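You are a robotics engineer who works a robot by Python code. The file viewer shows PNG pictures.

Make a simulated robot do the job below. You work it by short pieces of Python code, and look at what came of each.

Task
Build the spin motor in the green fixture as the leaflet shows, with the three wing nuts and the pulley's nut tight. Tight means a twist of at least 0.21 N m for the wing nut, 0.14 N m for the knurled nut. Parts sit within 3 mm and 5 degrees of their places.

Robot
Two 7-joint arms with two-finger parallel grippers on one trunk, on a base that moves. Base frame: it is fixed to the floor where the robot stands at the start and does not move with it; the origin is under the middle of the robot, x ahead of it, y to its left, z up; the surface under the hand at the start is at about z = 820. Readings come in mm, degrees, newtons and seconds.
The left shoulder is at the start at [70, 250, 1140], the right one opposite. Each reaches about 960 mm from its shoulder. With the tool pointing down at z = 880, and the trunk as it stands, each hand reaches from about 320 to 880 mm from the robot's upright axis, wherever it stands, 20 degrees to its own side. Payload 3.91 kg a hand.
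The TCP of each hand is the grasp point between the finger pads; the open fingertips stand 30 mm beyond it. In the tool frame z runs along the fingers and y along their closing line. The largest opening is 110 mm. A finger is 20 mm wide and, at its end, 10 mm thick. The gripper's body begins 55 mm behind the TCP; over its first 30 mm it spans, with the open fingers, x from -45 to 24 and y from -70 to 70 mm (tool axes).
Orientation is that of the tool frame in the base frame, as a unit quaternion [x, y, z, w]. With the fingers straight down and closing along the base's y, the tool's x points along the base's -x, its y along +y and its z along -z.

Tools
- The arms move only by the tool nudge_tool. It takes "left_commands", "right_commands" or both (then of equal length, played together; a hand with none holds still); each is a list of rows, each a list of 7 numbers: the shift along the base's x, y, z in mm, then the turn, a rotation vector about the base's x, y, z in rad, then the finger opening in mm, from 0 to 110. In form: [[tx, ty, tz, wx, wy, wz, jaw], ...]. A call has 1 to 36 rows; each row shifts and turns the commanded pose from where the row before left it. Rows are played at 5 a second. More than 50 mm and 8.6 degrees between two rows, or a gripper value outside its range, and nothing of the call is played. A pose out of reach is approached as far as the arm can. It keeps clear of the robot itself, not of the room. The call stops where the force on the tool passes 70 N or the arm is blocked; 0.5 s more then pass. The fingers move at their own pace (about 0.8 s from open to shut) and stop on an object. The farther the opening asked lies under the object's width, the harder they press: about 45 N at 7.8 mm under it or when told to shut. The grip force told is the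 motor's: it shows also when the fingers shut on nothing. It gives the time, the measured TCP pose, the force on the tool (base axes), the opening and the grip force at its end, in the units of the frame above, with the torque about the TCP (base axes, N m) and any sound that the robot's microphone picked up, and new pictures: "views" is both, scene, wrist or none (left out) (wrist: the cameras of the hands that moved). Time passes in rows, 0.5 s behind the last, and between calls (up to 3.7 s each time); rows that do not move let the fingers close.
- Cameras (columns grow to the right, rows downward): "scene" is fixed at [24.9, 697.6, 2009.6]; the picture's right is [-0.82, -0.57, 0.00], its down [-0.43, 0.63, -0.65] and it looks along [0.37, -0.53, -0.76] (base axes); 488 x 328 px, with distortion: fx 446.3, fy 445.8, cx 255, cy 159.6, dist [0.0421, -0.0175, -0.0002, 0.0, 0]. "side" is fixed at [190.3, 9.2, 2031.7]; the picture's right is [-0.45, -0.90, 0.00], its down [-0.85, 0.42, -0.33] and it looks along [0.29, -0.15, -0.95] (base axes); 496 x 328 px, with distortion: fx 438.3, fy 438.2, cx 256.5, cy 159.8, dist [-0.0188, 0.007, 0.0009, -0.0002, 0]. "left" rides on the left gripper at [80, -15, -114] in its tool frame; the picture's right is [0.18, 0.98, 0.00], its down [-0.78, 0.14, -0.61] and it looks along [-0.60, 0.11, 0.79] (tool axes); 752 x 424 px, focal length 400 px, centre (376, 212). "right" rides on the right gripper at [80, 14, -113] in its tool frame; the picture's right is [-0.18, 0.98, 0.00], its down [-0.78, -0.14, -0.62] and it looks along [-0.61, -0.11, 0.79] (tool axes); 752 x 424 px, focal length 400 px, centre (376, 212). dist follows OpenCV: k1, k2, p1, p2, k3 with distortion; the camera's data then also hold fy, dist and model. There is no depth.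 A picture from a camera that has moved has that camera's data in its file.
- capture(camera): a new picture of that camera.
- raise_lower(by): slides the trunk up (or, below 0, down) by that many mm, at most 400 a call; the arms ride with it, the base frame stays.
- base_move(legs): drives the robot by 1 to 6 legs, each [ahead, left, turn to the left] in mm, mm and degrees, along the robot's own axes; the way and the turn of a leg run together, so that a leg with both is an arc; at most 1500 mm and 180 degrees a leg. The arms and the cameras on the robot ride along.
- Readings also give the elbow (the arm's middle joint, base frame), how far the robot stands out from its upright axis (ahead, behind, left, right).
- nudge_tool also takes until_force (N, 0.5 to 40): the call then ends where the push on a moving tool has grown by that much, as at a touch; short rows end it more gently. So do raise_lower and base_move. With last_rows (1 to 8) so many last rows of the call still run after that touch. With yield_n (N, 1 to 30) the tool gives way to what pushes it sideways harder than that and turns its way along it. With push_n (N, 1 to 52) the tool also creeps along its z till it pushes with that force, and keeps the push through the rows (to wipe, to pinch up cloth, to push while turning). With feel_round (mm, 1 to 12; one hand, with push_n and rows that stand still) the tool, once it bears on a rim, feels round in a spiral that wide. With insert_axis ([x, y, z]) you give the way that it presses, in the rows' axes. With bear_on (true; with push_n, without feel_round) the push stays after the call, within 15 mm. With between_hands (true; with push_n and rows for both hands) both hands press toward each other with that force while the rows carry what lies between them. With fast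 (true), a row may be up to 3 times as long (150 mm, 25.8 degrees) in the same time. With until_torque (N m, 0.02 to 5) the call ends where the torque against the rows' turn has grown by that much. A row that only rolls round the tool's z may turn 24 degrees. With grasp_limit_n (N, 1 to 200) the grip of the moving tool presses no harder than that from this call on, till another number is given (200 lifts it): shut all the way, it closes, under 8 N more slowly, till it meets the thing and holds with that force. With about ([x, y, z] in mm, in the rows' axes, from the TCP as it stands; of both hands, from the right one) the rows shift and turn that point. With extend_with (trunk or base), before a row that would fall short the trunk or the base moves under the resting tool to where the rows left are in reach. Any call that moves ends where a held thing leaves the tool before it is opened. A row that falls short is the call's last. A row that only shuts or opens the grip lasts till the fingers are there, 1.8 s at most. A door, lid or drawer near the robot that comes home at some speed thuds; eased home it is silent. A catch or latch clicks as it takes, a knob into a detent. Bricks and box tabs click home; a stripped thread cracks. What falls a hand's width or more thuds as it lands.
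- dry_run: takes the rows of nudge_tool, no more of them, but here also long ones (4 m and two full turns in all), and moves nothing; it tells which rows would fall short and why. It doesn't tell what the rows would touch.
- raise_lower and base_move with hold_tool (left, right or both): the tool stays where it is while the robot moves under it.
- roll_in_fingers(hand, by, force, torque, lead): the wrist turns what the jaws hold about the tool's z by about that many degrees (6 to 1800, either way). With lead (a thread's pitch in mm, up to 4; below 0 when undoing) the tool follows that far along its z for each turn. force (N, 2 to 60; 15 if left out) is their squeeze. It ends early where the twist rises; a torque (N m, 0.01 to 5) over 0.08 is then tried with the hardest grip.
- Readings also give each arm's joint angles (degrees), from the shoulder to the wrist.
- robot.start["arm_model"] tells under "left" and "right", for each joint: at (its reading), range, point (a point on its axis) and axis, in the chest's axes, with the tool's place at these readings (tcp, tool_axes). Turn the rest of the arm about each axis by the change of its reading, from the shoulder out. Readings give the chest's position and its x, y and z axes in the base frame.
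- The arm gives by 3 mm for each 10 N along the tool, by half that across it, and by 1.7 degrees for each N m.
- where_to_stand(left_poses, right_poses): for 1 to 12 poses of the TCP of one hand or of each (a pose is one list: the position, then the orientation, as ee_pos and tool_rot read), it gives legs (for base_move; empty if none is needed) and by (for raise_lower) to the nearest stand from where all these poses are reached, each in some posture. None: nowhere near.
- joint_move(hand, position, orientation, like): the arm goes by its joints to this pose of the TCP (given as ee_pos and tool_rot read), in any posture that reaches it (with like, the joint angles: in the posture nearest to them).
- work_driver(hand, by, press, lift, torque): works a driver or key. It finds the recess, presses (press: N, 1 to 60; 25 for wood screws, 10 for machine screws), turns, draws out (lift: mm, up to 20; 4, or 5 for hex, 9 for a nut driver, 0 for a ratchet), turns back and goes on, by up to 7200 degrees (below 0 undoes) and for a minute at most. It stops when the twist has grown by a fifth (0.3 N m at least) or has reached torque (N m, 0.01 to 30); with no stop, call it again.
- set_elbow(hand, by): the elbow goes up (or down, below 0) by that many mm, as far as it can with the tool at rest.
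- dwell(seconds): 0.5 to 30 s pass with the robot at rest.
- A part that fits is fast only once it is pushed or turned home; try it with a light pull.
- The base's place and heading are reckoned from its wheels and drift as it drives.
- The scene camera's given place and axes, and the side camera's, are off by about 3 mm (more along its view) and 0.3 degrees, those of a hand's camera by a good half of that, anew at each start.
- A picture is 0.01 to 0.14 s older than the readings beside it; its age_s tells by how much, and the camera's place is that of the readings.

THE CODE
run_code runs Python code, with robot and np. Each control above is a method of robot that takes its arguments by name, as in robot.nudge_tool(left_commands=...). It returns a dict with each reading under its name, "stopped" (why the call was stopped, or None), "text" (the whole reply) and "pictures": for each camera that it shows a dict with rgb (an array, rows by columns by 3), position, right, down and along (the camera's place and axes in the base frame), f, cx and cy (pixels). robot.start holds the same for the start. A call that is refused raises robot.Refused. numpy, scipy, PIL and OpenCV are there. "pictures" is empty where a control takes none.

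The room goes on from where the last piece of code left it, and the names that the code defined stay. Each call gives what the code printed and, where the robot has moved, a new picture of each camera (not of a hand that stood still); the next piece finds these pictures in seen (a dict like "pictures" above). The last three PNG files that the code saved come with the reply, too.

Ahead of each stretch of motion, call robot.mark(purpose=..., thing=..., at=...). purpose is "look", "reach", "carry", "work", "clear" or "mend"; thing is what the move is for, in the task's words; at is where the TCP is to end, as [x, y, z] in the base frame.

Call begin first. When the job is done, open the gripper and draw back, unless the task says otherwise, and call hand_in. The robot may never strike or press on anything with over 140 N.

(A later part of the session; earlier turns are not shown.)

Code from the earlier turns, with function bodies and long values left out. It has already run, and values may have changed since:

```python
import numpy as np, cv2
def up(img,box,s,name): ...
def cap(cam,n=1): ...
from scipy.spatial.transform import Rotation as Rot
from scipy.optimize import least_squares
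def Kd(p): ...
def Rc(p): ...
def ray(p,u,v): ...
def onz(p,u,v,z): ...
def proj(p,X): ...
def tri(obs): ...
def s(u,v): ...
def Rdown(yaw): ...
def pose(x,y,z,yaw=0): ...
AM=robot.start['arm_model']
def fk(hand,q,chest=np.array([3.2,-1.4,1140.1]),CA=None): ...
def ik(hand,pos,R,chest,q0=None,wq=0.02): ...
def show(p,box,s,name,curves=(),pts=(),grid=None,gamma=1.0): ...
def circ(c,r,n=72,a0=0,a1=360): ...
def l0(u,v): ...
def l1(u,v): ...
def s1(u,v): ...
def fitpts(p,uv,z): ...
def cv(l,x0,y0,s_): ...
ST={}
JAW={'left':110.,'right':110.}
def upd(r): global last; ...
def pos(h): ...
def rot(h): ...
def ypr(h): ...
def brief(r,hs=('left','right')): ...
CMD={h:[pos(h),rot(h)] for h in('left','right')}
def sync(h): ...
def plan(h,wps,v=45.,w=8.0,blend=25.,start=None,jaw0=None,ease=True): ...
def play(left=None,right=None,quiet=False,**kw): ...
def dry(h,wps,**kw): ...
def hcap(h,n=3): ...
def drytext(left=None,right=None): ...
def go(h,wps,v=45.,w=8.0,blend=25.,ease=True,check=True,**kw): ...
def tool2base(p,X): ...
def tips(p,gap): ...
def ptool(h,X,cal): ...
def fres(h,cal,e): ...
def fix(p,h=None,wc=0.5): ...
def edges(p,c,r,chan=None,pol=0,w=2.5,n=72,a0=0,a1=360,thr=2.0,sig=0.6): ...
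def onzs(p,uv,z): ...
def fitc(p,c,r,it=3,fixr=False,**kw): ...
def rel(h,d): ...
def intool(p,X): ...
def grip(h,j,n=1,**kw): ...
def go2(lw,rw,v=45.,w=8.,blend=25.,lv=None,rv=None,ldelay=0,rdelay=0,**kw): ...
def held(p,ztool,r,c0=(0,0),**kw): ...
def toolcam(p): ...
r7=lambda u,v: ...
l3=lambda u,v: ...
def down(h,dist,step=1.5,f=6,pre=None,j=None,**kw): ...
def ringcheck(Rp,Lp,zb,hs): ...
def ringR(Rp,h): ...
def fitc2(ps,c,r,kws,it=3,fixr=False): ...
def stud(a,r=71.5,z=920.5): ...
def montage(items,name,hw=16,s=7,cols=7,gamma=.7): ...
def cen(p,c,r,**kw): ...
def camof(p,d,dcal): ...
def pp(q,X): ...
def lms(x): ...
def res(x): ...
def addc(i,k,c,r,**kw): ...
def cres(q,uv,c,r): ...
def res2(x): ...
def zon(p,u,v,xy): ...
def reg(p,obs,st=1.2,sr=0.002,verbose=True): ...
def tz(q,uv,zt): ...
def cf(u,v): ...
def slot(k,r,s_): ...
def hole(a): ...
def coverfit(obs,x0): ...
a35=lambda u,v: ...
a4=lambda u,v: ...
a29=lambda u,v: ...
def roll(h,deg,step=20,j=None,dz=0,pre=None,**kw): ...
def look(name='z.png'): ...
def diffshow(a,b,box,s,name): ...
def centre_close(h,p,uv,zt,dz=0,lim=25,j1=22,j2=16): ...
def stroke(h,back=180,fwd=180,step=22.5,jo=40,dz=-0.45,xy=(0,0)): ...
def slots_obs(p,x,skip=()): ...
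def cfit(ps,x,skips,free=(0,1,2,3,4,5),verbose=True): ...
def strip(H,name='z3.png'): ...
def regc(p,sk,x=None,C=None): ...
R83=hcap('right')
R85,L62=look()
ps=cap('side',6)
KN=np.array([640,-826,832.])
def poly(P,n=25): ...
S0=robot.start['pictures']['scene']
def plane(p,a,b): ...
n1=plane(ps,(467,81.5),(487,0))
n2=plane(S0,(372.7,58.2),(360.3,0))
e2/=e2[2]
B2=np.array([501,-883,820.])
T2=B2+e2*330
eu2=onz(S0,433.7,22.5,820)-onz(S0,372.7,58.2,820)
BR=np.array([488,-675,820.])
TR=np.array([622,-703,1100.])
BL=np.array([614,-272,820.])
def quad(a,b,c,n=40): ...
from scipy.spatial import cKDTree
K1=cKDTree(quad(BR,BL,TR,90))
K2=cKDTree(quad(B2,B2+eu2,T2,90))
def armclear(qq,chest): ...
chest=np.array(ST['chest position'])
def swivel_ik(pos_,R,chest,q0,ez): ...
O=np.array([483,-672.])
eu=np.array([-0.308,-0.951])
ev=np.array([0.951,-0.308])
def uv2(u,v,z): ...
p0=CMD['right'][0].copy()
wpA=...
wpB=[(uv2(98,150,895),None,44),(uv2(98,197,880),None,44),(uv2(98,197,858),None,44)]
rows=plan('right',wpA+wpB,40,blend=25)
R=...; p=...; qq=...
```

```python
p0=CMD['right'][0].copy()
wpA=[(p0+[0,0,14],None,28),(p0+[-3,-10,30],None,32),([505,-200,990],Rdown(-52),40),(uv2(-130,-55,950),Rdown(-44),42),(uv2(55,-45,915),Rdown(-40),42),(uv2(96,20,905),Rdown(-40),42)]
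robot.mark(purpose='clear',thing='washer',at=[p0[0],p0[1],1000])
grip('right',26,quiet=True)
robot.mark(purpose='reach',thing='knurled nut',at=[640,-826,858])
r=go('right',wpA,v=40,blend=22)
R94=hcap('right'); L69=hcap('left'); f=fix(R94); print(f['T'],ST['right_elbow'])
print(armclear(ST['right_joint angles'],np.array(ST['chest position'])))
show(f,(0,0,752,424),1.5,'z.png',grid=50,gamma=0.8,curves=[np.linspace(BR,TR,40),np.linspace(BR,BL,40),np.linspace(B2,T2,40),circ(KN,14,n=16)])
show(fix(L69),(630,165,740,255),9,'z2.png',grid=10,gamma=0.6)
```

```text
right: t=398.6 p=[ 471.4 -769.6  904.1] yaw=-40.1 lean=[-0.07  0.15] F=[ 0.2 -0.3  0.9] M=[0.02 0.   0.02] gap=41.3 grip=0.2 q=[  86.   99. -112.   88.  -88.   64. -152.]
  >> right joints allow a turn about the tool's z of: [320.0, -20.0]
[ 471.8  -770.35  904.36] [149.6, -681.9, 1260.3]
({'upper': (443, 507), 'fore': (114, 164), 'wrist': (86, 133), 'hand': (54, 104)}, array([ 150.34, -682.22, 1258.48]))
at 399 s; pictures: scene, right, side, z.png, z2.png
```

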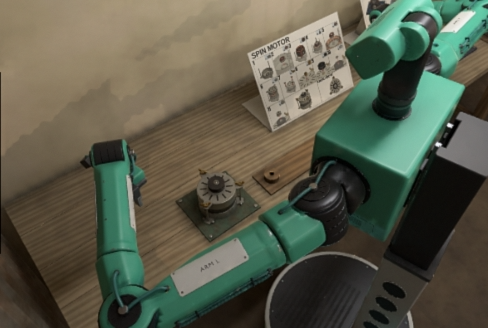

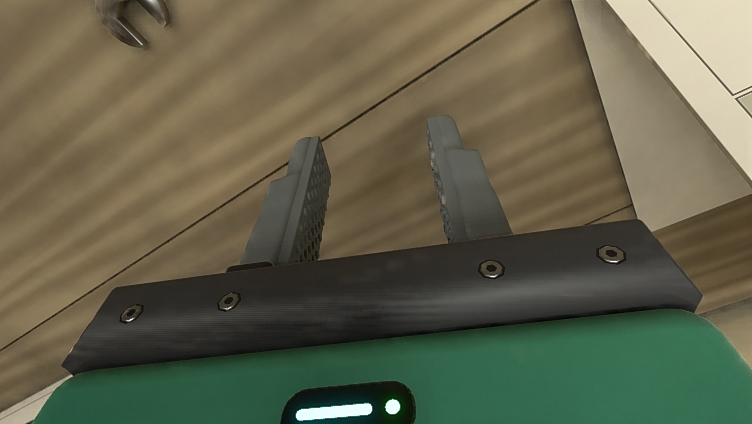

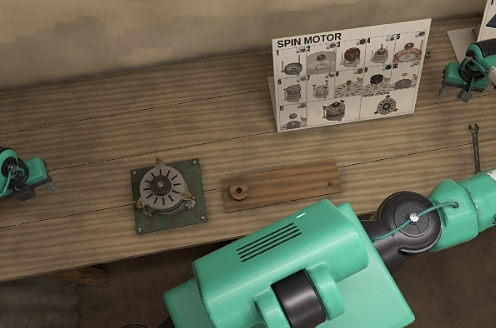

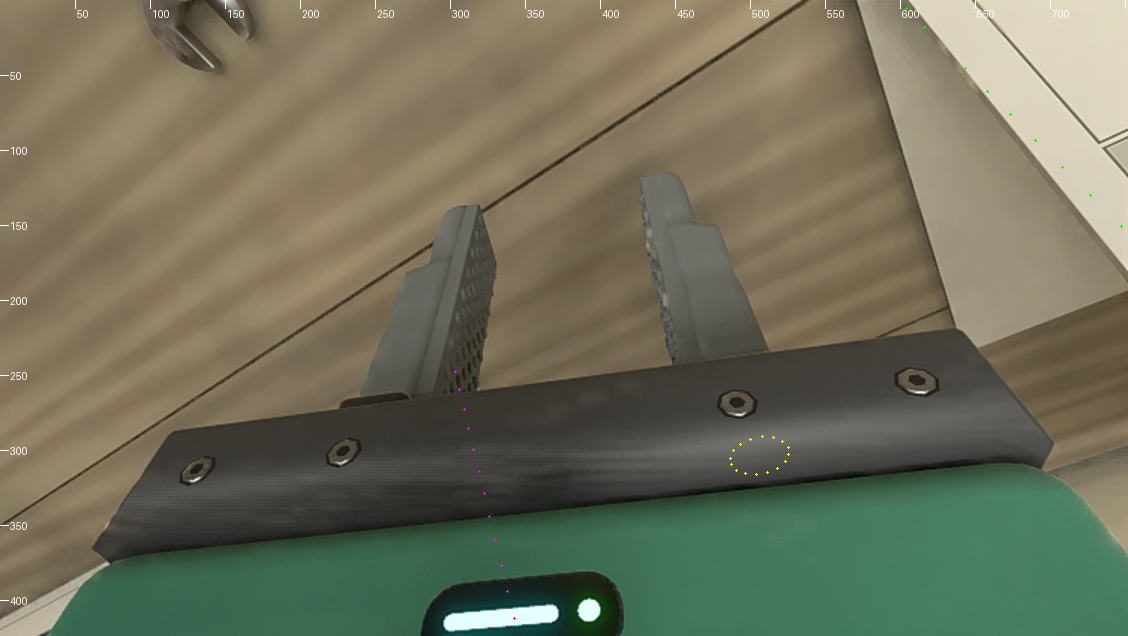

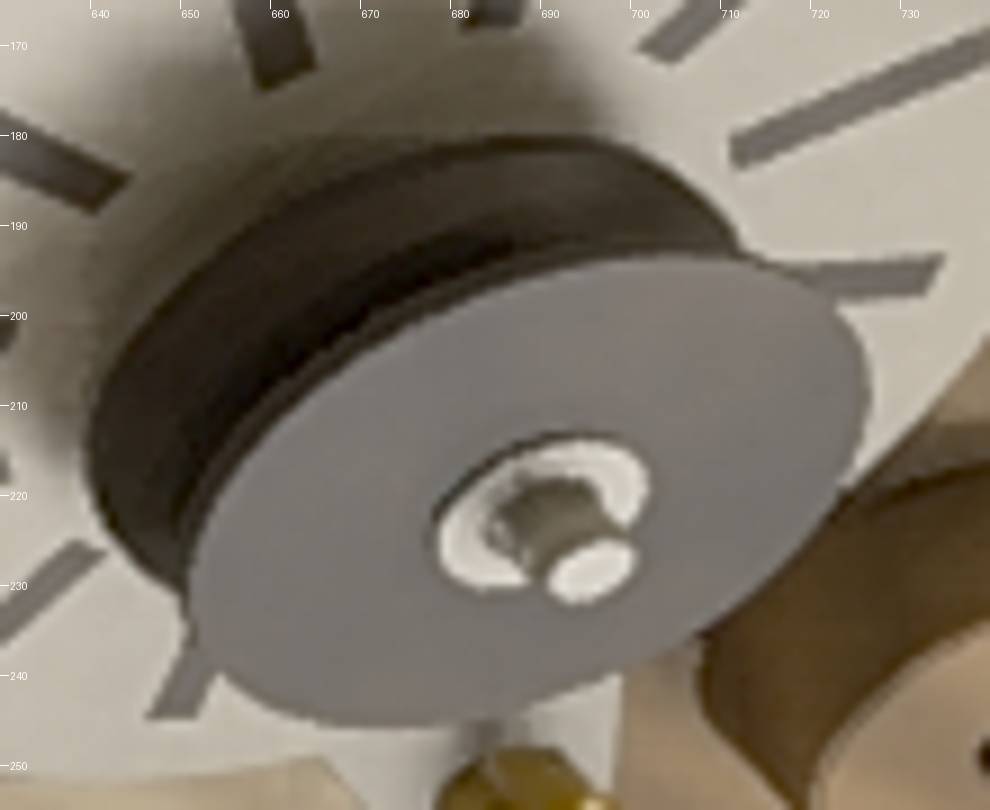

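```python
f=fix(R94)
def touv(X): return np.array([(X[:2]-O)@eu,(X[:2]-O)@ev,X[2]]).round(1)
for uv in ((571,0),(637,218),(655,231),(752,194),(705,313),(752,298)): print(uv,touv(onz(f,*uv,820.5)))
n1=np.cross(TR-BR,BL-BR); n1/=np.linalg.norm(n1)
for uv in ((605,0),(680,96),(752,187)):
    o,w=ray(f,*uv); t=((BR-o)@n1)/(w@n1); print('edge',touv(o+t*w))
ps2=cap('side',4)
show(ps2,(410,0,496,130),8,'z.png',grid=10,curves=[fk('right',ST['right_joint angles'],np.array(ST['chest position']))[2],np.array([f['T']+f['RT'].apply([x,y,z]) for x in(-23,24) for y in(-56,56) for z in(-55,-110)]),np.array([f['position']])])
```

```text
(571, 0) [ -0.6  28.1 820.5]
(637, 218) [ -0.7 175.9 820.5]
(655, 231) [ -8.5 193.7 820.5]
(752, 194) [-63.5 193.6 820.5]
(705, 313) [-26.7 305.5 820.5]
(752, 298) [-58.7 304.7 820.5]
edge [ -2.   22.1 853.9]
edge [ -0.3  43.7 898.3]
edge [  0.8  58.8 929.2]
at 399 s; pictures: z.png
```

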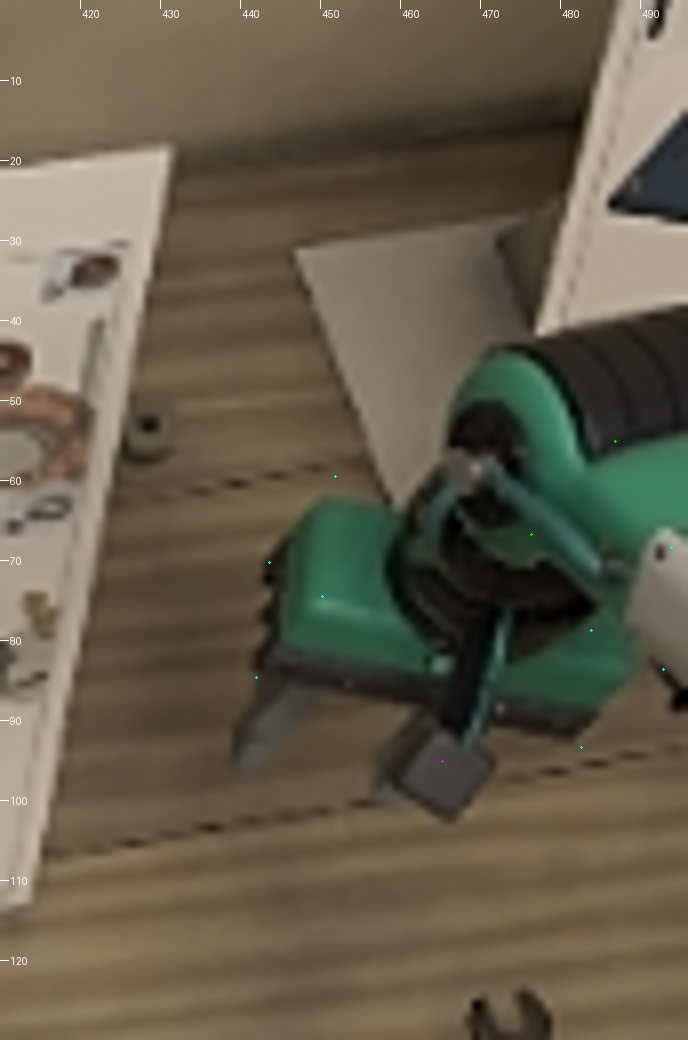

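```python
r=go('right',[(uv2(97,150,892),Rdown(-41),42),(uv2(98,194,877),Rdown(-44),42)],v=22,blend=20)
R95=hcap('right'); f=fix(R95); print(f['T'],ST['right_elbow'])
print(armclear(ST['right_joint angles'],np.array(ST['chest position'])))
show(f,(310,70,450,200),7,'z.png',grid=10,gamma=0.7,curves=[circ(KN,12)])
```

```text
right: t=401.2 p=[ 637.2 -824.7  876.1] yaw=-43.9 lean=[-0.28  0.23] F=[ 0.9 -0.6  0.6] M=[ 0.03 -0.01 -0.03] gap=41.3 grip=0.1 q=[  79.   69. -113.   46.  -68.   64. -164.]
  >> right joints allow a turn about the tool's z of: [340.0, -10.0]
[ 637.19 -825.99  875.87] [351.8, -652.5, 1221.5]
({'upper': (253, 358), 'fore': (58, 45), 'wrist': (79, 35), 'hand': (29, 25)}, array([ 350.66, -651.64, 1224.  ]))
at 401 s; pictures: scene, right, side, z.png
```

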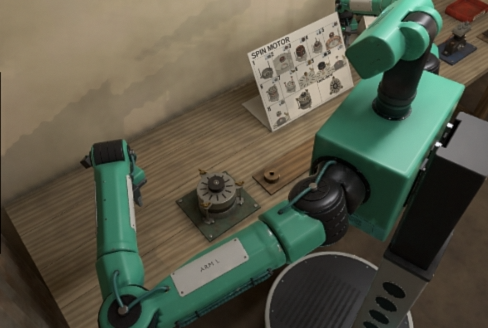

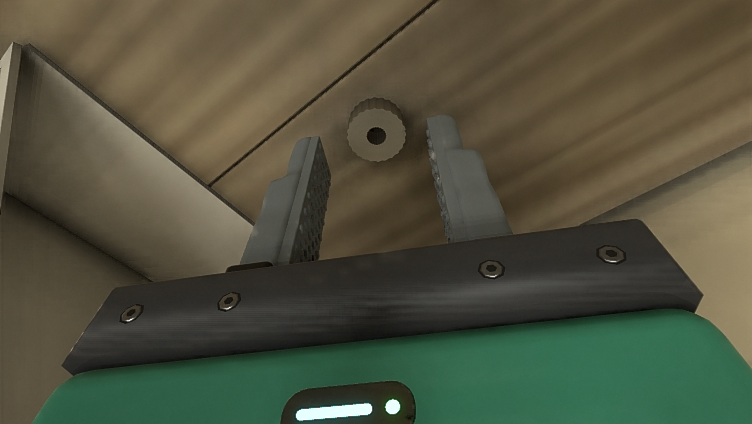

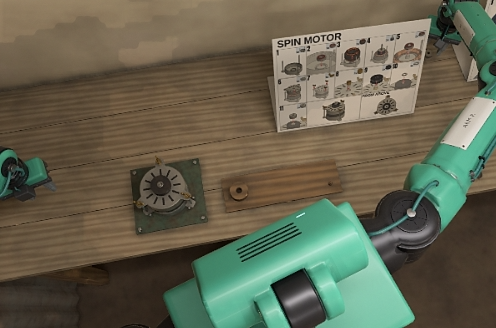

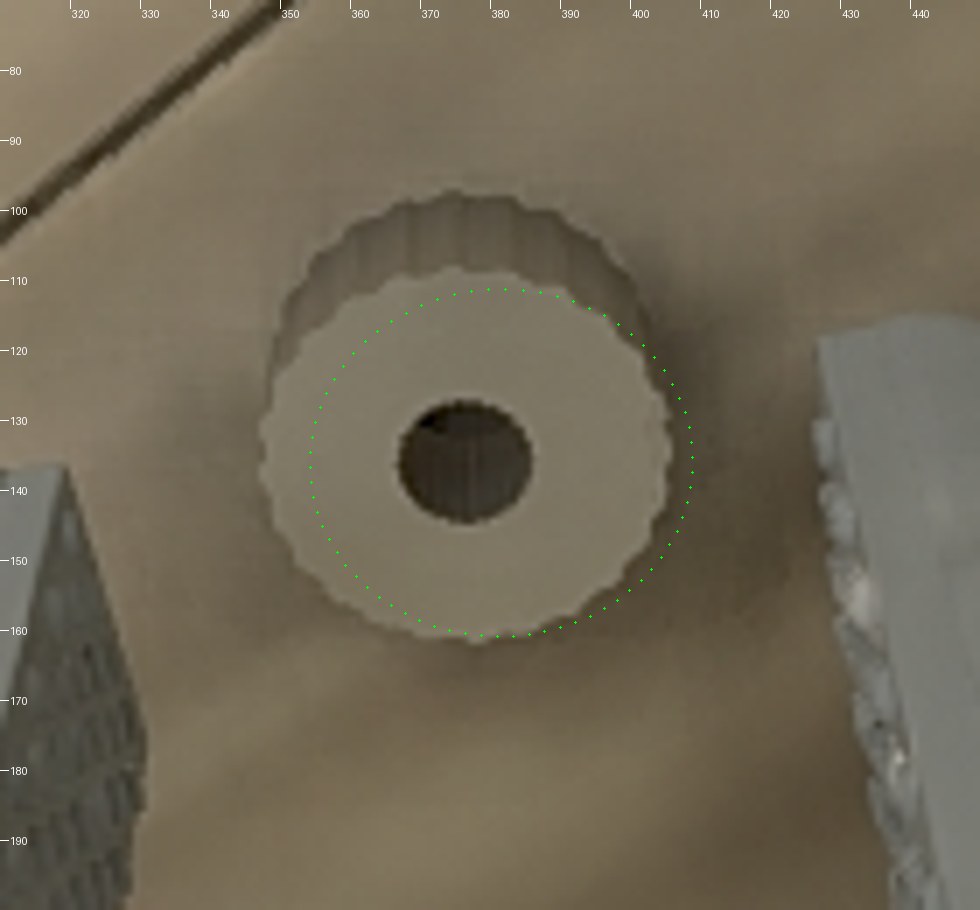

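```python
f=fix(R95)
for z in (830,831,832,833):
    c0=onz(f,376.4,135.7,z); print(z,fitc(f,c0,4.2,w=1.0),fitc(f,c0,12.8,w=1.5,a0=-140,a1=50))
print(fitc(f,onz(f,376.4,135.7,832)*[1,1,0]+[0,0,820],12.8,w=1.5,a0=90,a1=180,fixr=True))
```

```text
830 (array([ 638.46, -827.75,  830.  ]), 4.27, 0.09, 72) (array([ 638.46, -827.73,  830.  ]), 12.91, 0.16, 72)
831 (array([ 638.17, -827.34,  831.  ]), 4.24, 0.09, 72) (array([ 638.17, -827.32,  831.  ]), 12.83, 0.16, 72)
832 (array([ 637.87, -826.92,  832.  ]), 4.22, 0.09, 72) (array([ 637.88, -826.92,  832.  ]), 12.74, 0.16, 72)
833 (array([ 637.57, -826.51,  833.  ]), 4.19, 0.09, 72) (array([ 637.58, -826.5 ,  833.  ]), 12.67, 0.16, 72)
(array([ 637.9 , -827.09,  820.  ]), 12.8, 0.17, 72)
at 401 s; pictures: none, as the robot has not moved
```

```python
KN=np.array([637.9,-827.0,831.9]); d=KN-f['T']
rows=[[d[0]/2,d[1]/2,-6,0,0,0,40],[d[0]/2,d[1]/2,-7,0,0,0,37],[0,0,-5,0,0,0,35],[0,0,-3,0,0,0,34]]
r=play(right=rows,until_force=6)
R96=hcap('right'); f=fix(R96); print(f['T'])
zt=f['T'][2]-831.9; hk=held(R96,zt,4.2,w=3); print(hk,held(R96,zt,12.75,w=3,a0=-60,a1=60))
show(f,(310,90,450,210),7,'z.png',grid=10,gamma=0.7,curves=[circ(f['T']+f['RT'].apply(hk[0]),12.8)])
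```

```text
right: t=402.6 p=[ 638.8 -827.5  855.4] yaw=-43.8 lean=[-0.26 -0.02] F=[-0.7 -0.5  0.4] M=[ 0.02 -0.04 -0.03] gap=33.8 grip=0.0 q=[  75.   67. -112.   43.  -66.   62. -166.]
  >> right joints allow a turn about the tool's z of: [340.0, 0.0]
[ 638.45 -827.53  855.86]
(array([ 0.25, -0.25, 23.96]), 4.24, 0.08, 72) (array([ 0.17, -0.2 , 23.96]), 12.72, 0.16, 72)
at 403 s; pictures: scene, right, side, z.png
```

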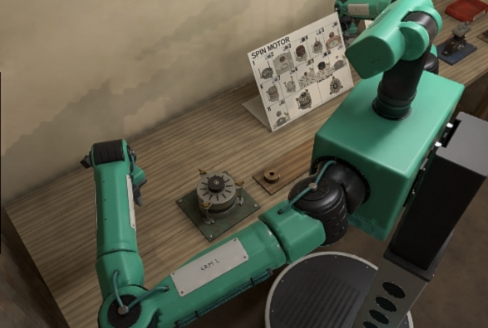

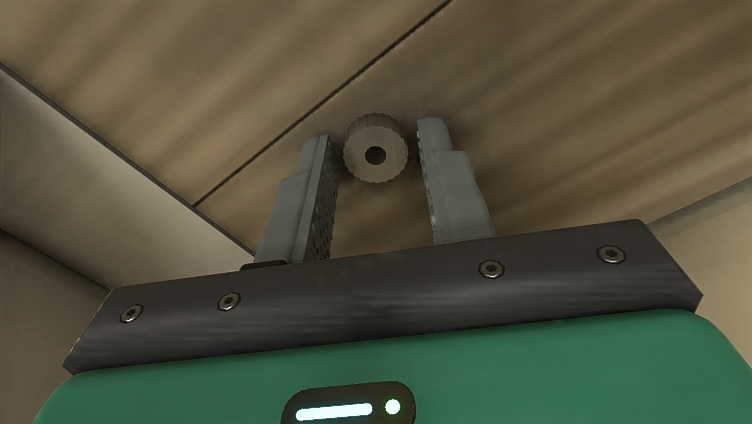

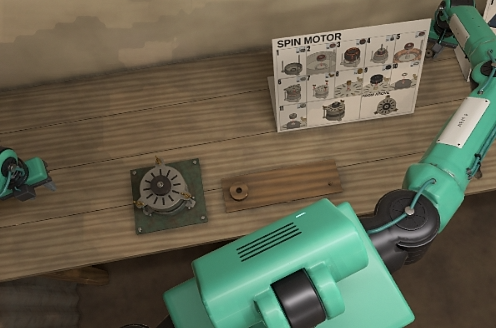

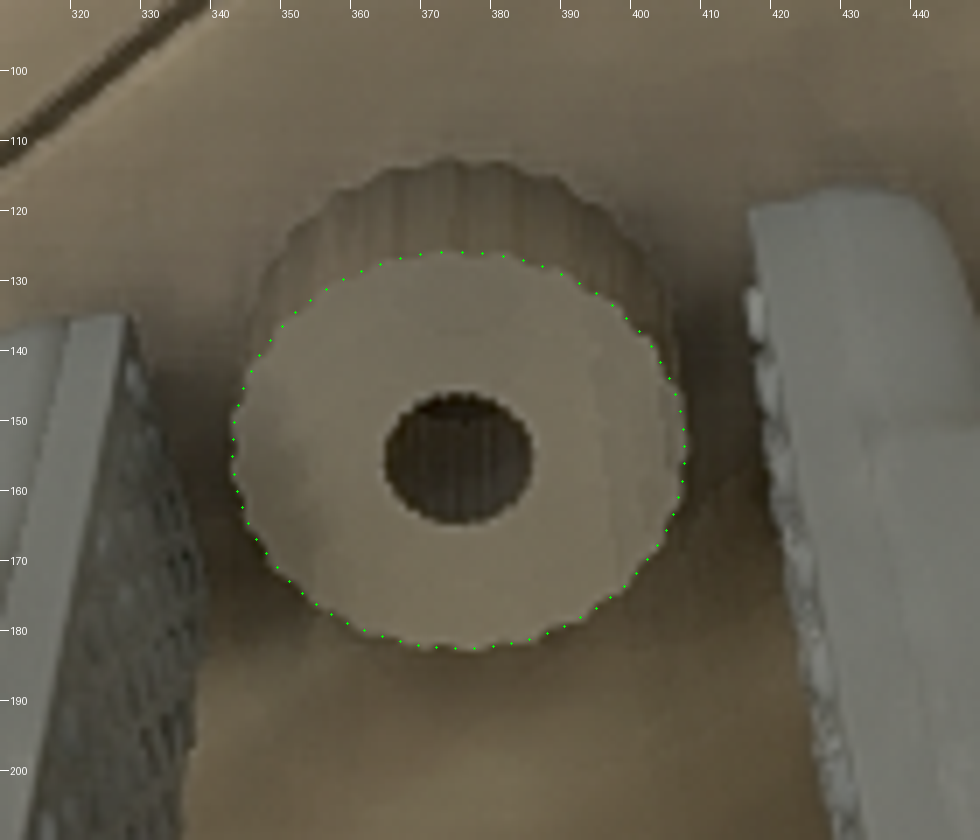

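```python
grip('right',0,grasp_limit_n=20)
R97=hcap('right'); print(held(R97,24,4.2,w=2),fix(R97)['T'])
AXP=np.array([578.7,95.5,929.5])
def holdpose(az,p,camdown=True,back=22):
    a=np.radians(az); e1=np.array([np.cos(a),np.sin(a),0]); pr=np.radians(p)
    z=-(e1*np.cos(pr)+np.array([0,0,np.sin(pr)])); x=e1*np.sin(pr)-np.array([0,0,np.cos(pr)])
    if not camdown: x=-x
    return AXP-z*back,Rot.from_matrix(np.array([x,np.cross(z,x),z]).T)
chest=np.array(ST['chest position'])
for az,p,cd in ((43,15,True),(50,15,True),(50,20,True),(43,15,False),(163,15,False),(163,25,False)):
    P,R=holdpose(az,p,cd); qq,e=ik('left',P,R,chest,q0=ST['left_joint angles'])
    J=fk('left',qq,chest)[2]
    print(az,p,cd,P.round(),qq.round(),round(e,1),J[3].round(),J[5].round(), drytext(left=plan('left',[(P-R.apply([0,0,60])+[0,0,40],R,64),(P,R,64)]))[:150])
print(ST['left_joint angles'],AM['left']['range'])
```

```text
right: t=403.5 p=[ 639.4 -826.3  855. ] yaw=-43.9 lean=[-0.42  0.17] F=[ 0.  -0.3  1.4] M=[-0.01 -0.01 -0.03] gap=25.2 grip=16.5 q=[  75.   67. -112.   43.  -66.   62. -166.]
  >> left_mean force: [-0.11, -0.16, 0.21] | right_mean force: [0.09, 0.04, -0.18] | right joints allow a turn about the tool's z of: [340.0, 0.0]
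(array([-0.68,  0.06, 24.  ]), 4.26, 0.08, 72) [ 638.99 -827.19  855.33]
43 15 True [594. 110. 935.] [ 53.  41. -75.  83. -42.  91.  76.] 0.0 [ 450.  461. 1076.] [728. 235. 984.] every row is in reach
50 15 True [592. 112. 935.] [ 50.  44. -73.  87. -42.  85.  78.] 0.0 [ 431.  478. 1075.] [710. 252. 984.] every row is in reach
50 20 True [592. 111. 937.] [ 52.  45. -73.  90. -46.  83.  80.] 0.0 [ 432.  483. 1083.] [ 707.  248. 1002.] every row is in reach
43 15 False [594. 110. 935.] [ 39.  35. -51.  83. -56. 102. -95.] 0.0 [ 415.  431. 1008.] [728. 235. 984.] every row is in reach
163 15 False [558. 102. 935.] [ -29.   -5.   -9.  134. -164.   33.  -24.] 0.1 [ 22. 179. 904.] [383. 155. 984.] left hand would fall short: row 7, 8, 9, 10 (row 7: joint 4 at its end (1 is at the shoulder); short by 28.0 mm and 8.0 degrees; another posture of th
163 25 False [560. 101. 939.] [ -27.  -22.   -2.  137. -164.   53.  -40.] 0.2 [ 48.  61. 924.] [ 395.  152. 1019.] left hand would fall short: row 6, 7, 8, 9 (row 6: joint 4 at its end (1 is at the shoulder); short by 12.0 mm and 3.0 degrees; another posture of the
[72.3, 66.8, -70.5, 109.8, -95.4, 95.4, 39.6] [[-66.0, 170.0], [-23.0, 147.0], [-147.0, 147.0], [2.0, 144.0], [-164.0, 164.0], [-115.0, 115.0], [-172.0, 172.0]]
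at 403 s; pictures: scene, right, side
```

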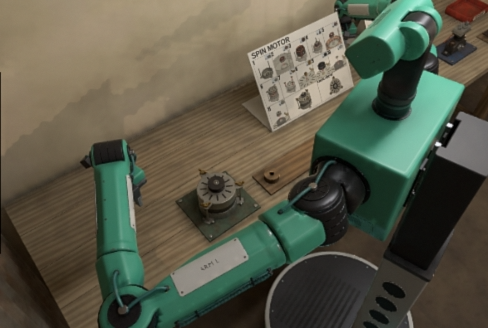

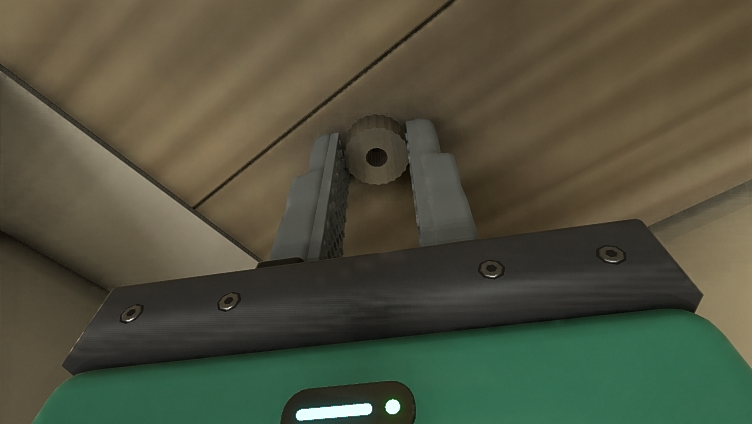

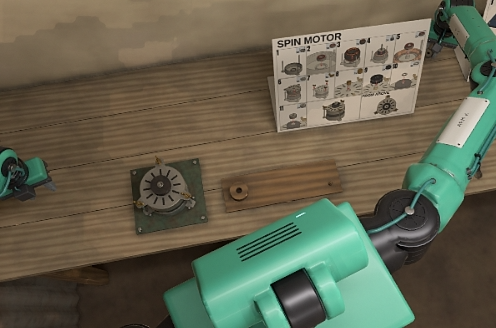

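```python
q=toolcam(R97)
def onx(q,u,v,xt):
    o,w=ray(q,u,v); t=(-xt-o[0])/w[0]; return (o+t*w)*[-1,1,-1]
show(R97,(390,100,500,260),6,'z.png',grid=10,gamma=0.7)
for uv in ((407,121),(425,119),(436,135),(440,153),(454,154),(462,185),(476,240)): print(uv,onx(q,*uv,10),onx(q,*uv,8))
f=fix(R83); xx=cfit([f],[579.5,95,915,0,0,np.radians(-17)],[(7,8,9,10)],free=(0,1,5))
f85=fix(R85); x85=cfit([f85],[579.5,95,915,0,0,np.radians(-17)],[(7,8,9,10)],free=(0,1,5))
show(R85,(500,40,620,135),8,'z2.png',grid=10,gamma=0.7)
show(R85,(170,0,250,110),8,'z3.png',grid=10,gamma=0.7)
```

```text
(407, 121) [10.   13.96 29.81] [ 8.   13.95 34.01]
(425, 119) [10.   20.91 28.95] [ 8.   21.1  33.13]
(436, 135) [10.   23.48 14.73] [ 8.   23.75 18.49]
(440, 153) [10.   23.3   1.89] [ 8.   23.57  5.28]
(454, 154) [10.   27.62 -0.11] [ 8.   28.01  3.22]
(462, 185) [ 10.    27.21 -18.03] [  8.    27.59 -15.23]
(476, 240) [ 10.    26.63 -41.84] [  8.    26.99 -39.72]
c [579.42  94.56 915.  ] tilt [0. 0.] yaw -17.16 rms 0.14 5
c [579.92  95.   915.  ] tilt [0. 0.] yaw -17.06 rms 1.47 8
at 403 s; pictures: z.png, z2.png, z3.png
```

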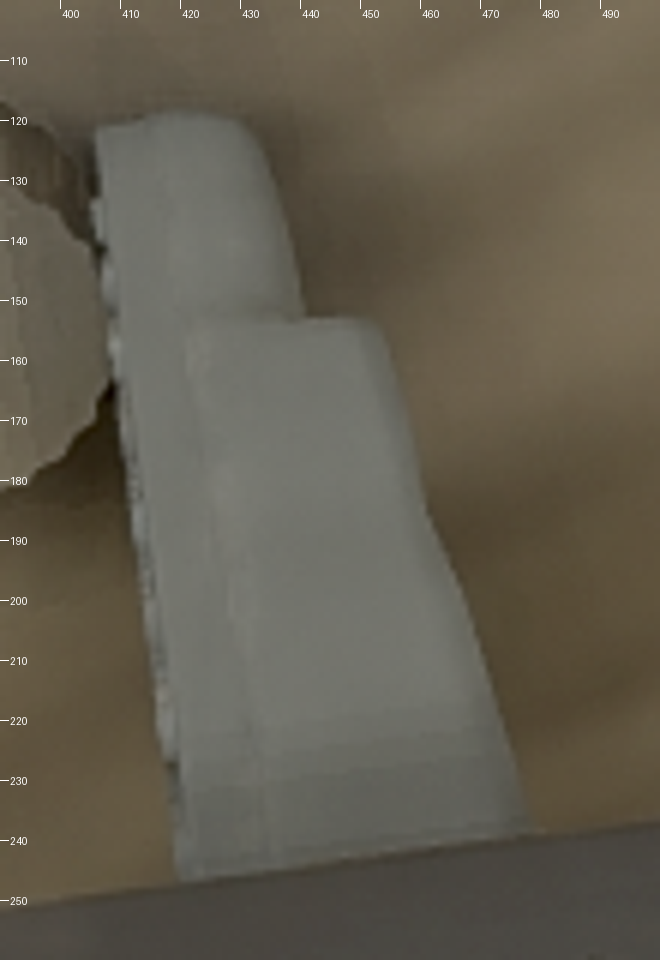

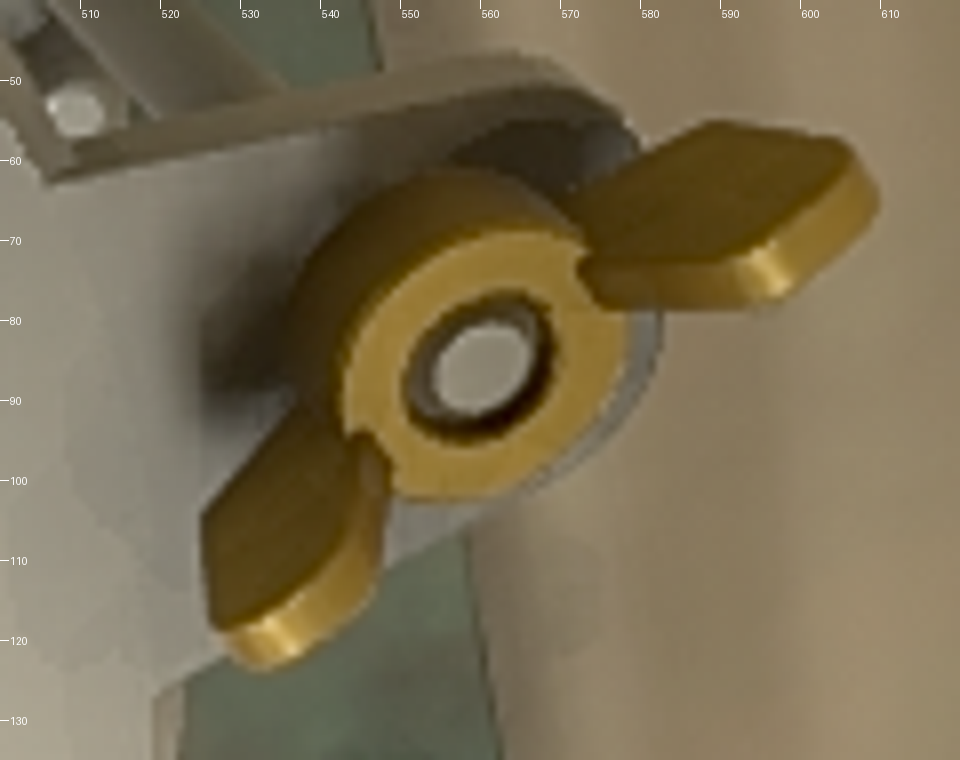

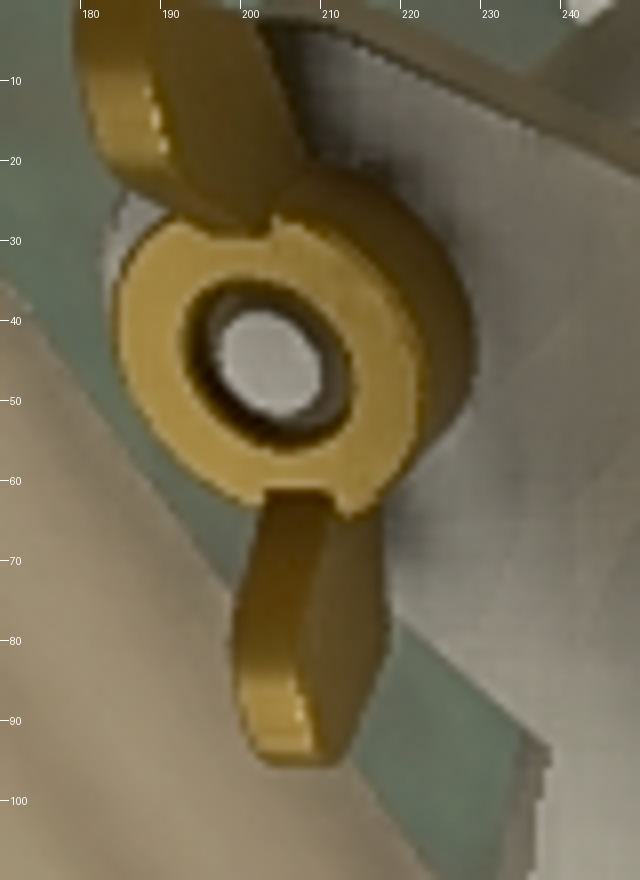

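```python
PH,RH=holdpose(44,15,True,back=22); zH=RH.apply([0,0,1])
p0=CMD['right'][0].copy()
robot.mark(purpose='carry',thing='knurled nut onto the shaft',at=[578.7,95.3,982])
rw=[(p0+[-2,1,20],None,None),(uv2(97,150,892),Rdown(-41),None),(uv2(96,20,905),Rdown(-40),None),(uv2(55,-45,915),Rdown(-38),None)]
rowsA=plan('right',rw,24,blend=15,ease=False)
pe=p0+np.sum(np.array(rowsA)[:,:3],0)
rw2=[(uv2(-130,-58,950),Rdown(-15),None),([505,-200,995],Rdown(25),None),([570,50,1018],Rdown(66),None),([578.7,95.5,1016],Rdown(70),None),([578.7,95.5,1003],None,None)]
rowsB=plan('right',rw2,42,blend=18,start=(pe,Rdown(-38)))
lw=[([672,225,990],RH,62),(PH-zH*50+[0,0,8],RH,62)]
rowsL=plan('left',lw,20,w=6,blend=20)
print(len(rowsA),len(rowsB),len(rowsL))
n=len(rowsA)+len(rowsB)
rowsA[0]=list(np.array(rowsA[0])); 
RL=[[0]*6+[JAW['left']]]*(n-len(rowsL))+rowsL
t=drytext(left=RL[:36],right=(rowsA+rowsB)[:36]); print(n,t)
```

```text
12 22 21
34 every row is in reach
at 403 s; pictures: scene, side
```

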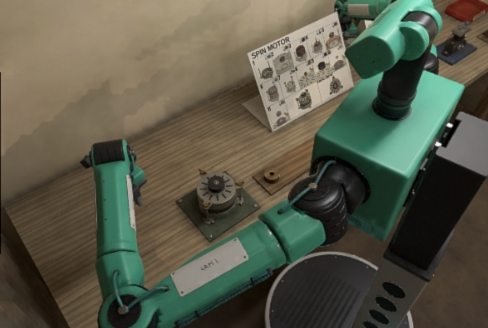

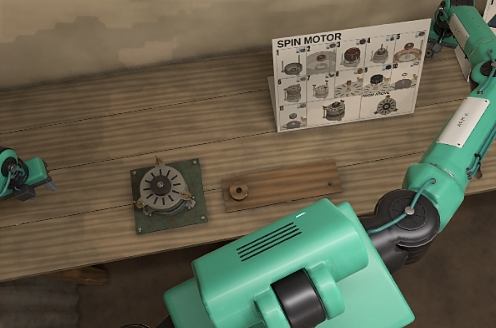

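```python
r=play(left=RL,right=rowsA+rowsB)
R98=hcap('right'); L70=hcap('left'); f=fix(R98); fl=fix(L70); print(f['T'],fl['T'],CMD['left'][0])
show(f,(250,20,500,230),4,'z.png',grid=20,gamma=0.7,curves=[circ([578.7,95,939],26),circ(f['T']+f['RT'].apply([-0.7,0,24]),12.8)])
show(fl,(200,0,560,260),3,'z2.png',grid=20,gamma=0.7,curves=[circ([578.7,95.5,939],26),circ([578.7,95.5,921],26),circ([579,95.3,915],58),circ([578.7,95.5,949.3],3.2)])
```

```text
left: t=411.3 p=[630.7 144.  955.4] yaw=-136.2 lean=[-39.81 -38.42] F=[-0.3  1.   0. ] M=[-0.01  0.02 -0.03] gap=61.4 grip=0.1 q=[ 56.  42. -73.  79. -40.  96.  76.]
right: t=411.3 p=[ 577.    94.5 1002. ] yaw=70.2 lean=[ 0.13 -0.19] F=[ 0.1 -1.4 -1.4] M=[0.02 0.01 0.04] gap=25.2 grip=16.6 q=[  89.    1.  -98.   97.  -93.   82. -154.]
  >> left joints allow a turn about the tool's z of: [260.0, -130.0] | right joints allow a turn about the tool's z of: [330.0, -10.0]
[ 576.35   94.23 1002.52] [629.58 144.16 955.5 ] [628.73 143.81 956.13]
at 411 s; pictures: scene, right, left, side, z.png, z2.png
```

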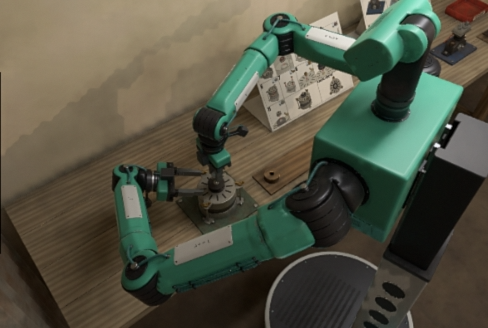

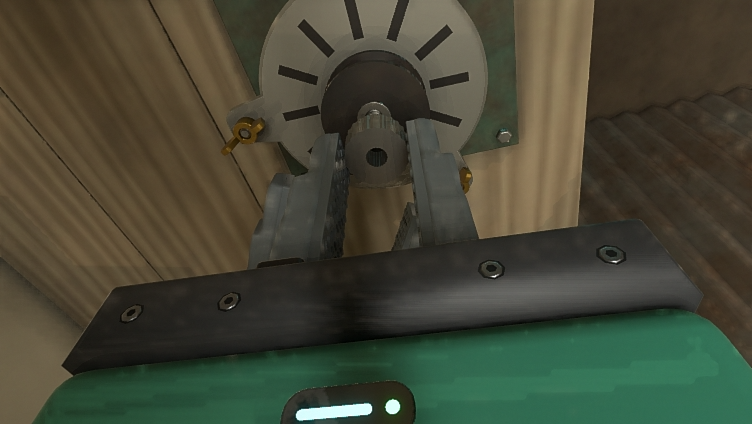

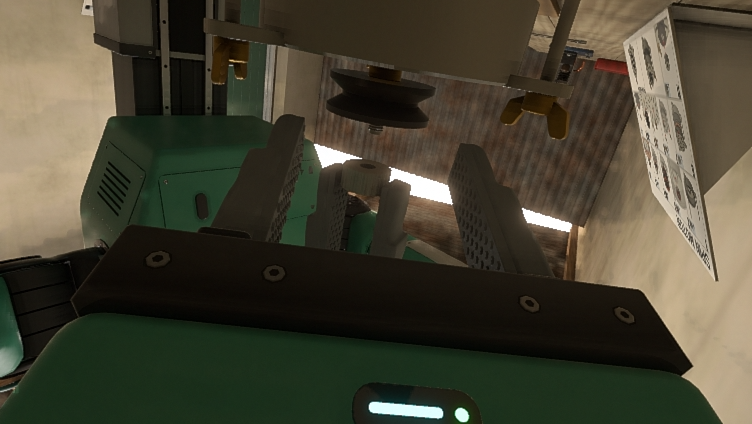

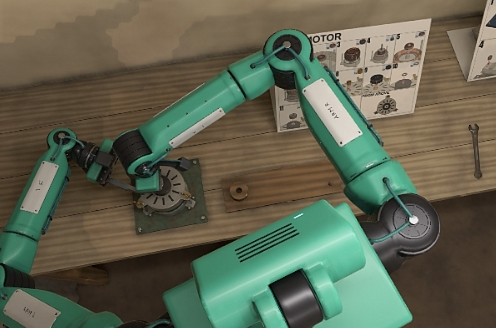

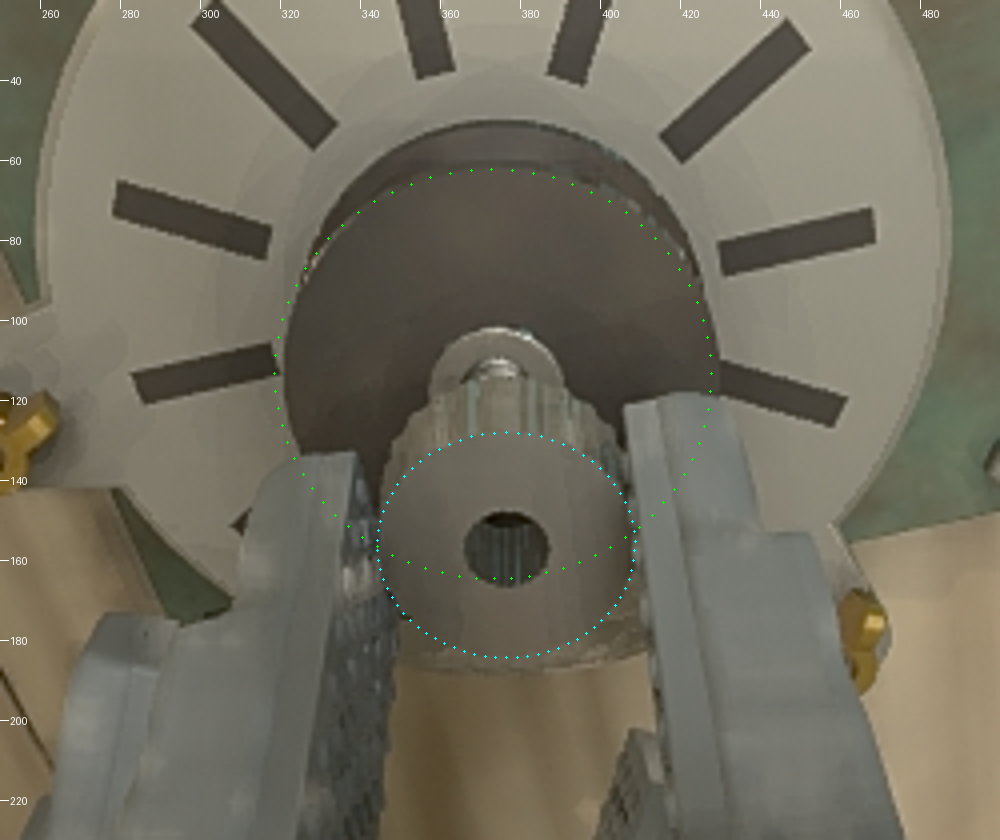

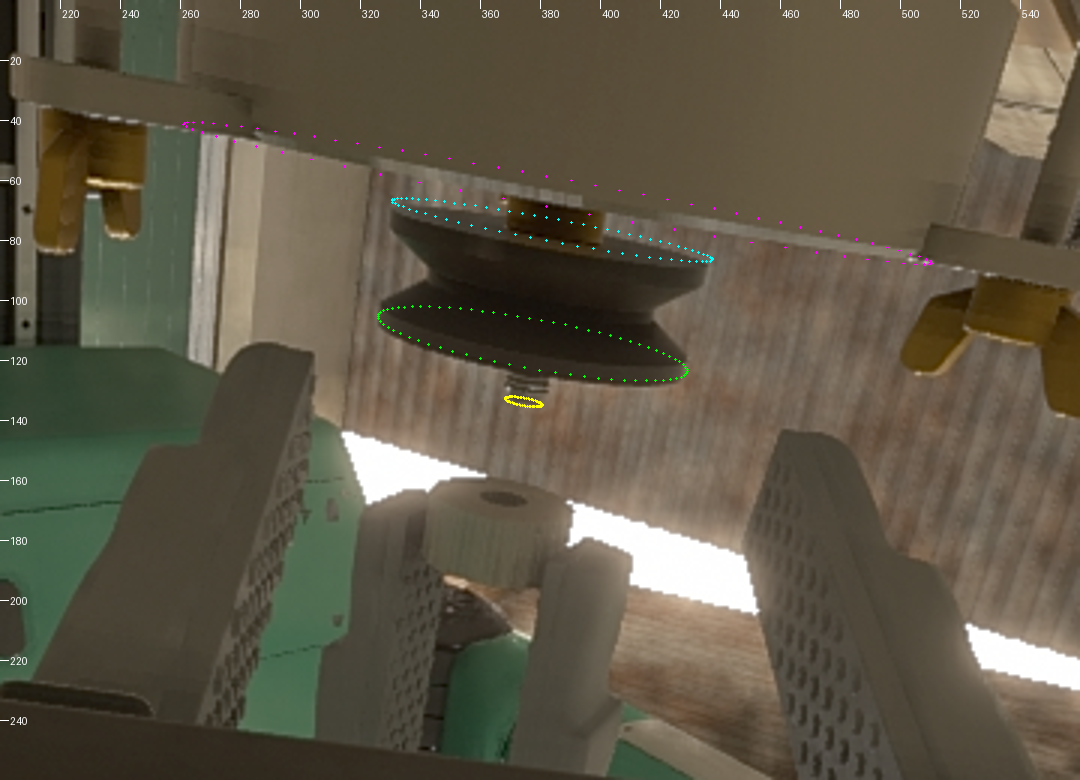

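```python
robot.mark(purpose='reach',thing='pulley, to hold the rotor still',at=list(PH))
off=CMD['left'][0]-fl['T']
tgt=PH+[0,0,0.6]+off
rows=plan('left',[(tgt-zH*22+[0,0,1],None,62),(tgt,None,61)],v=7,blend=8)
r=play(left=rows,until_force=5)
L71=hcap('left'); fl=fix(L71); R99=hcap('right'); f=fix(R99); print(fl['T'],PH,f['T'])
show(fl,(230,40,530,260),3.5,'z2.png',grid=20,gamma=0.7,curves=[circ([578.7,95.5,939],26),circ([578.7,95.5,921],26),circ([579,95.3,915],58),circ([578.7,95.5,949.3],3.2)])
show(f,(250,20,500,230),4,'z.png',grid=20,gamma=0.7,curves=[circ([578.0,95,939],26)])
```

```text
left: t=414.0 p=[594.  110.4 935. ] yaw=-136.2 lean=[-39.81 -38.42] F=[-0.9  0.3 -0.3] M=[0.01 0.   0.  ] gap=61.4 grip=0.0 q=[ 52.  42. -74.  85. -42.  90.  77.]
  >> left joints allow a turn about the tool's z of: [260.0, -130.0]
[593.53 109.66 935.71] [593.99 110.26 935.19] [ 576.28   94.28 1002.51]
at 414 s; pictures: scene, left, side, z2.png, z.png
```

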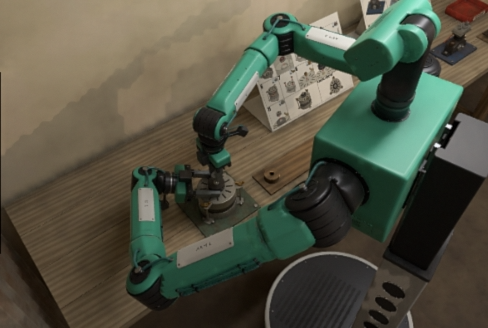

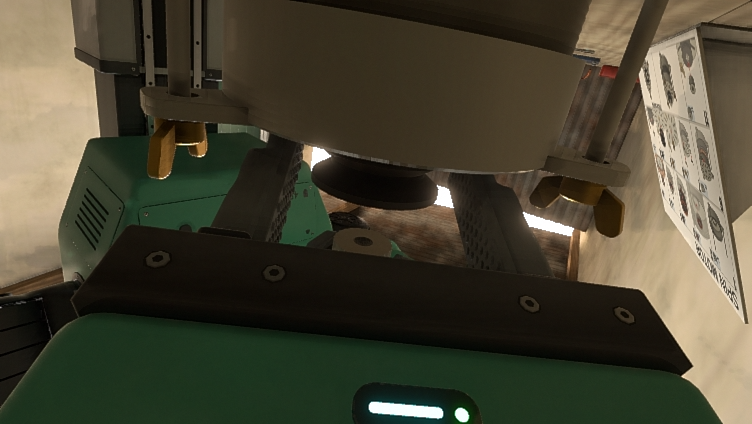

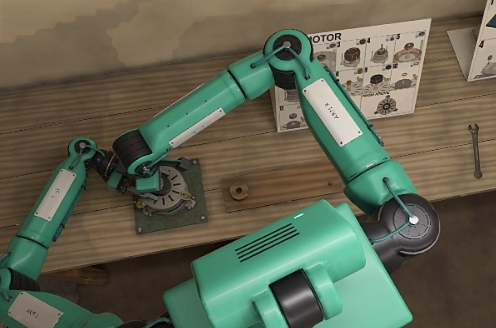

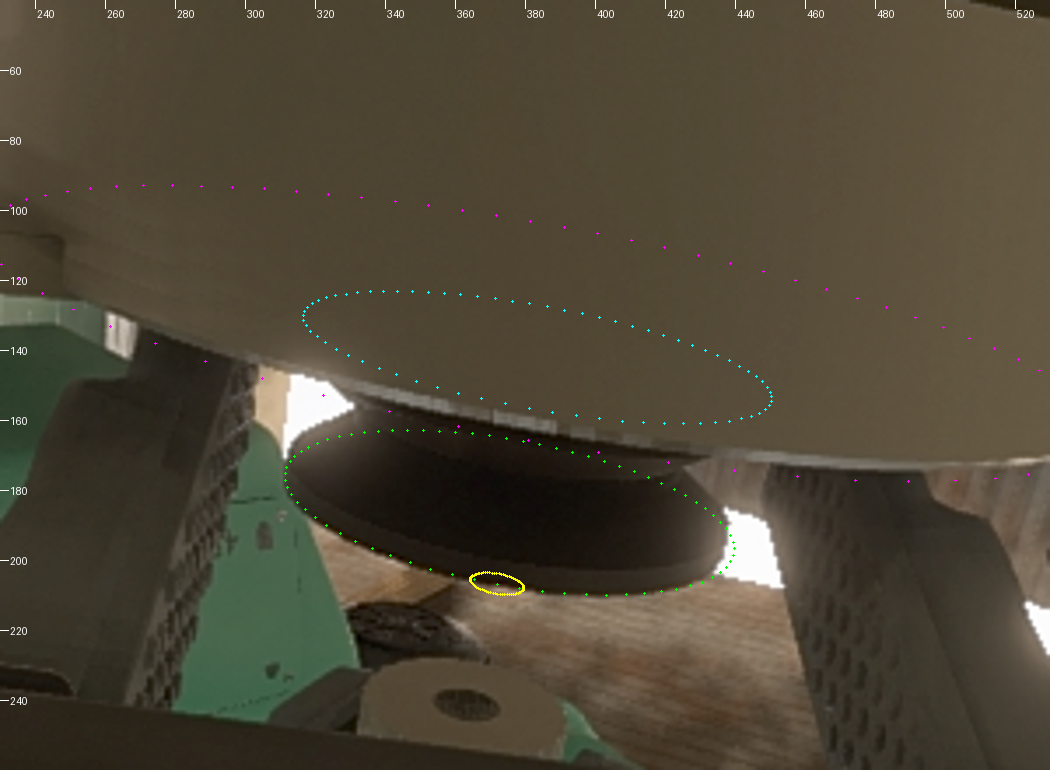

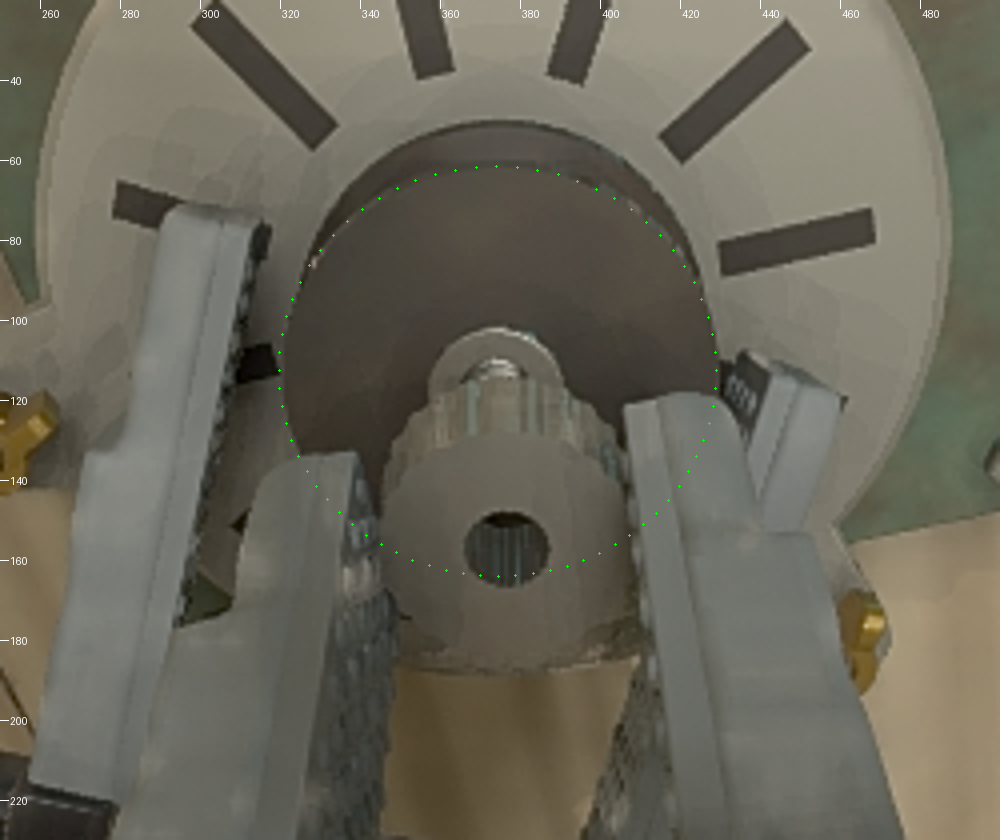

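```python
r=grip('left',0,grasp_limit_n=22)
R100=hcap('right'); f=fix(R100); L72=hcap('left'); fl=fix(L72)
pc,pr_,e,n=fitc(f,[577.8,95,939],26,w=1.5,a0=150,a1=350,fixr=True); wc,wr,e2_,n2_=fitc(f,[pc[0],pc[1],940.6],8,w=1.5,a0=170,a1=330,fixr=True)
nut=held(R100,24,4.2,w=2); nb=f['T']+f['RT'].apply([nut[0][0],nut[0][1],36])
print('pulley',pc,e,'washer',wc,e2_,'nut',nut,nb)
# side view: nut's bore against the pulley's middle
show(f,(310,50,440,190),7,'z.png',grid=10,gamma=0.7,curves=[circ(pc,26),circ(wc,8)])
```

```text
left: t=415.3 p=[594.1 110.5 935.4] yaw=-136.4 lean=[-39.88 -38.46] F=[0.7 0.6 1.7] M=[-0.02  0.    0.02] gap=49.4 grip=21.9 q=[ 52.  42. -74.  85. -42.  90.  77.]
  >> left_mean force: [0.1, 0.27, 0.29] | right_mean force: [-0.17, 0.13, -0.5] | left joints allow a turn about the tool's z of: [260.0, -130.0]
pulley [577.65  94.24 939.  ] 0.34 washer [578.03  94.63 940.6 ] 0.09 nut (array([-0.62,  0.05, 24.  ]), 4.27, 0.08, 72) [576.6   94.8  966.51]
at 415 s; pictures: scene, left, side, z.png
```

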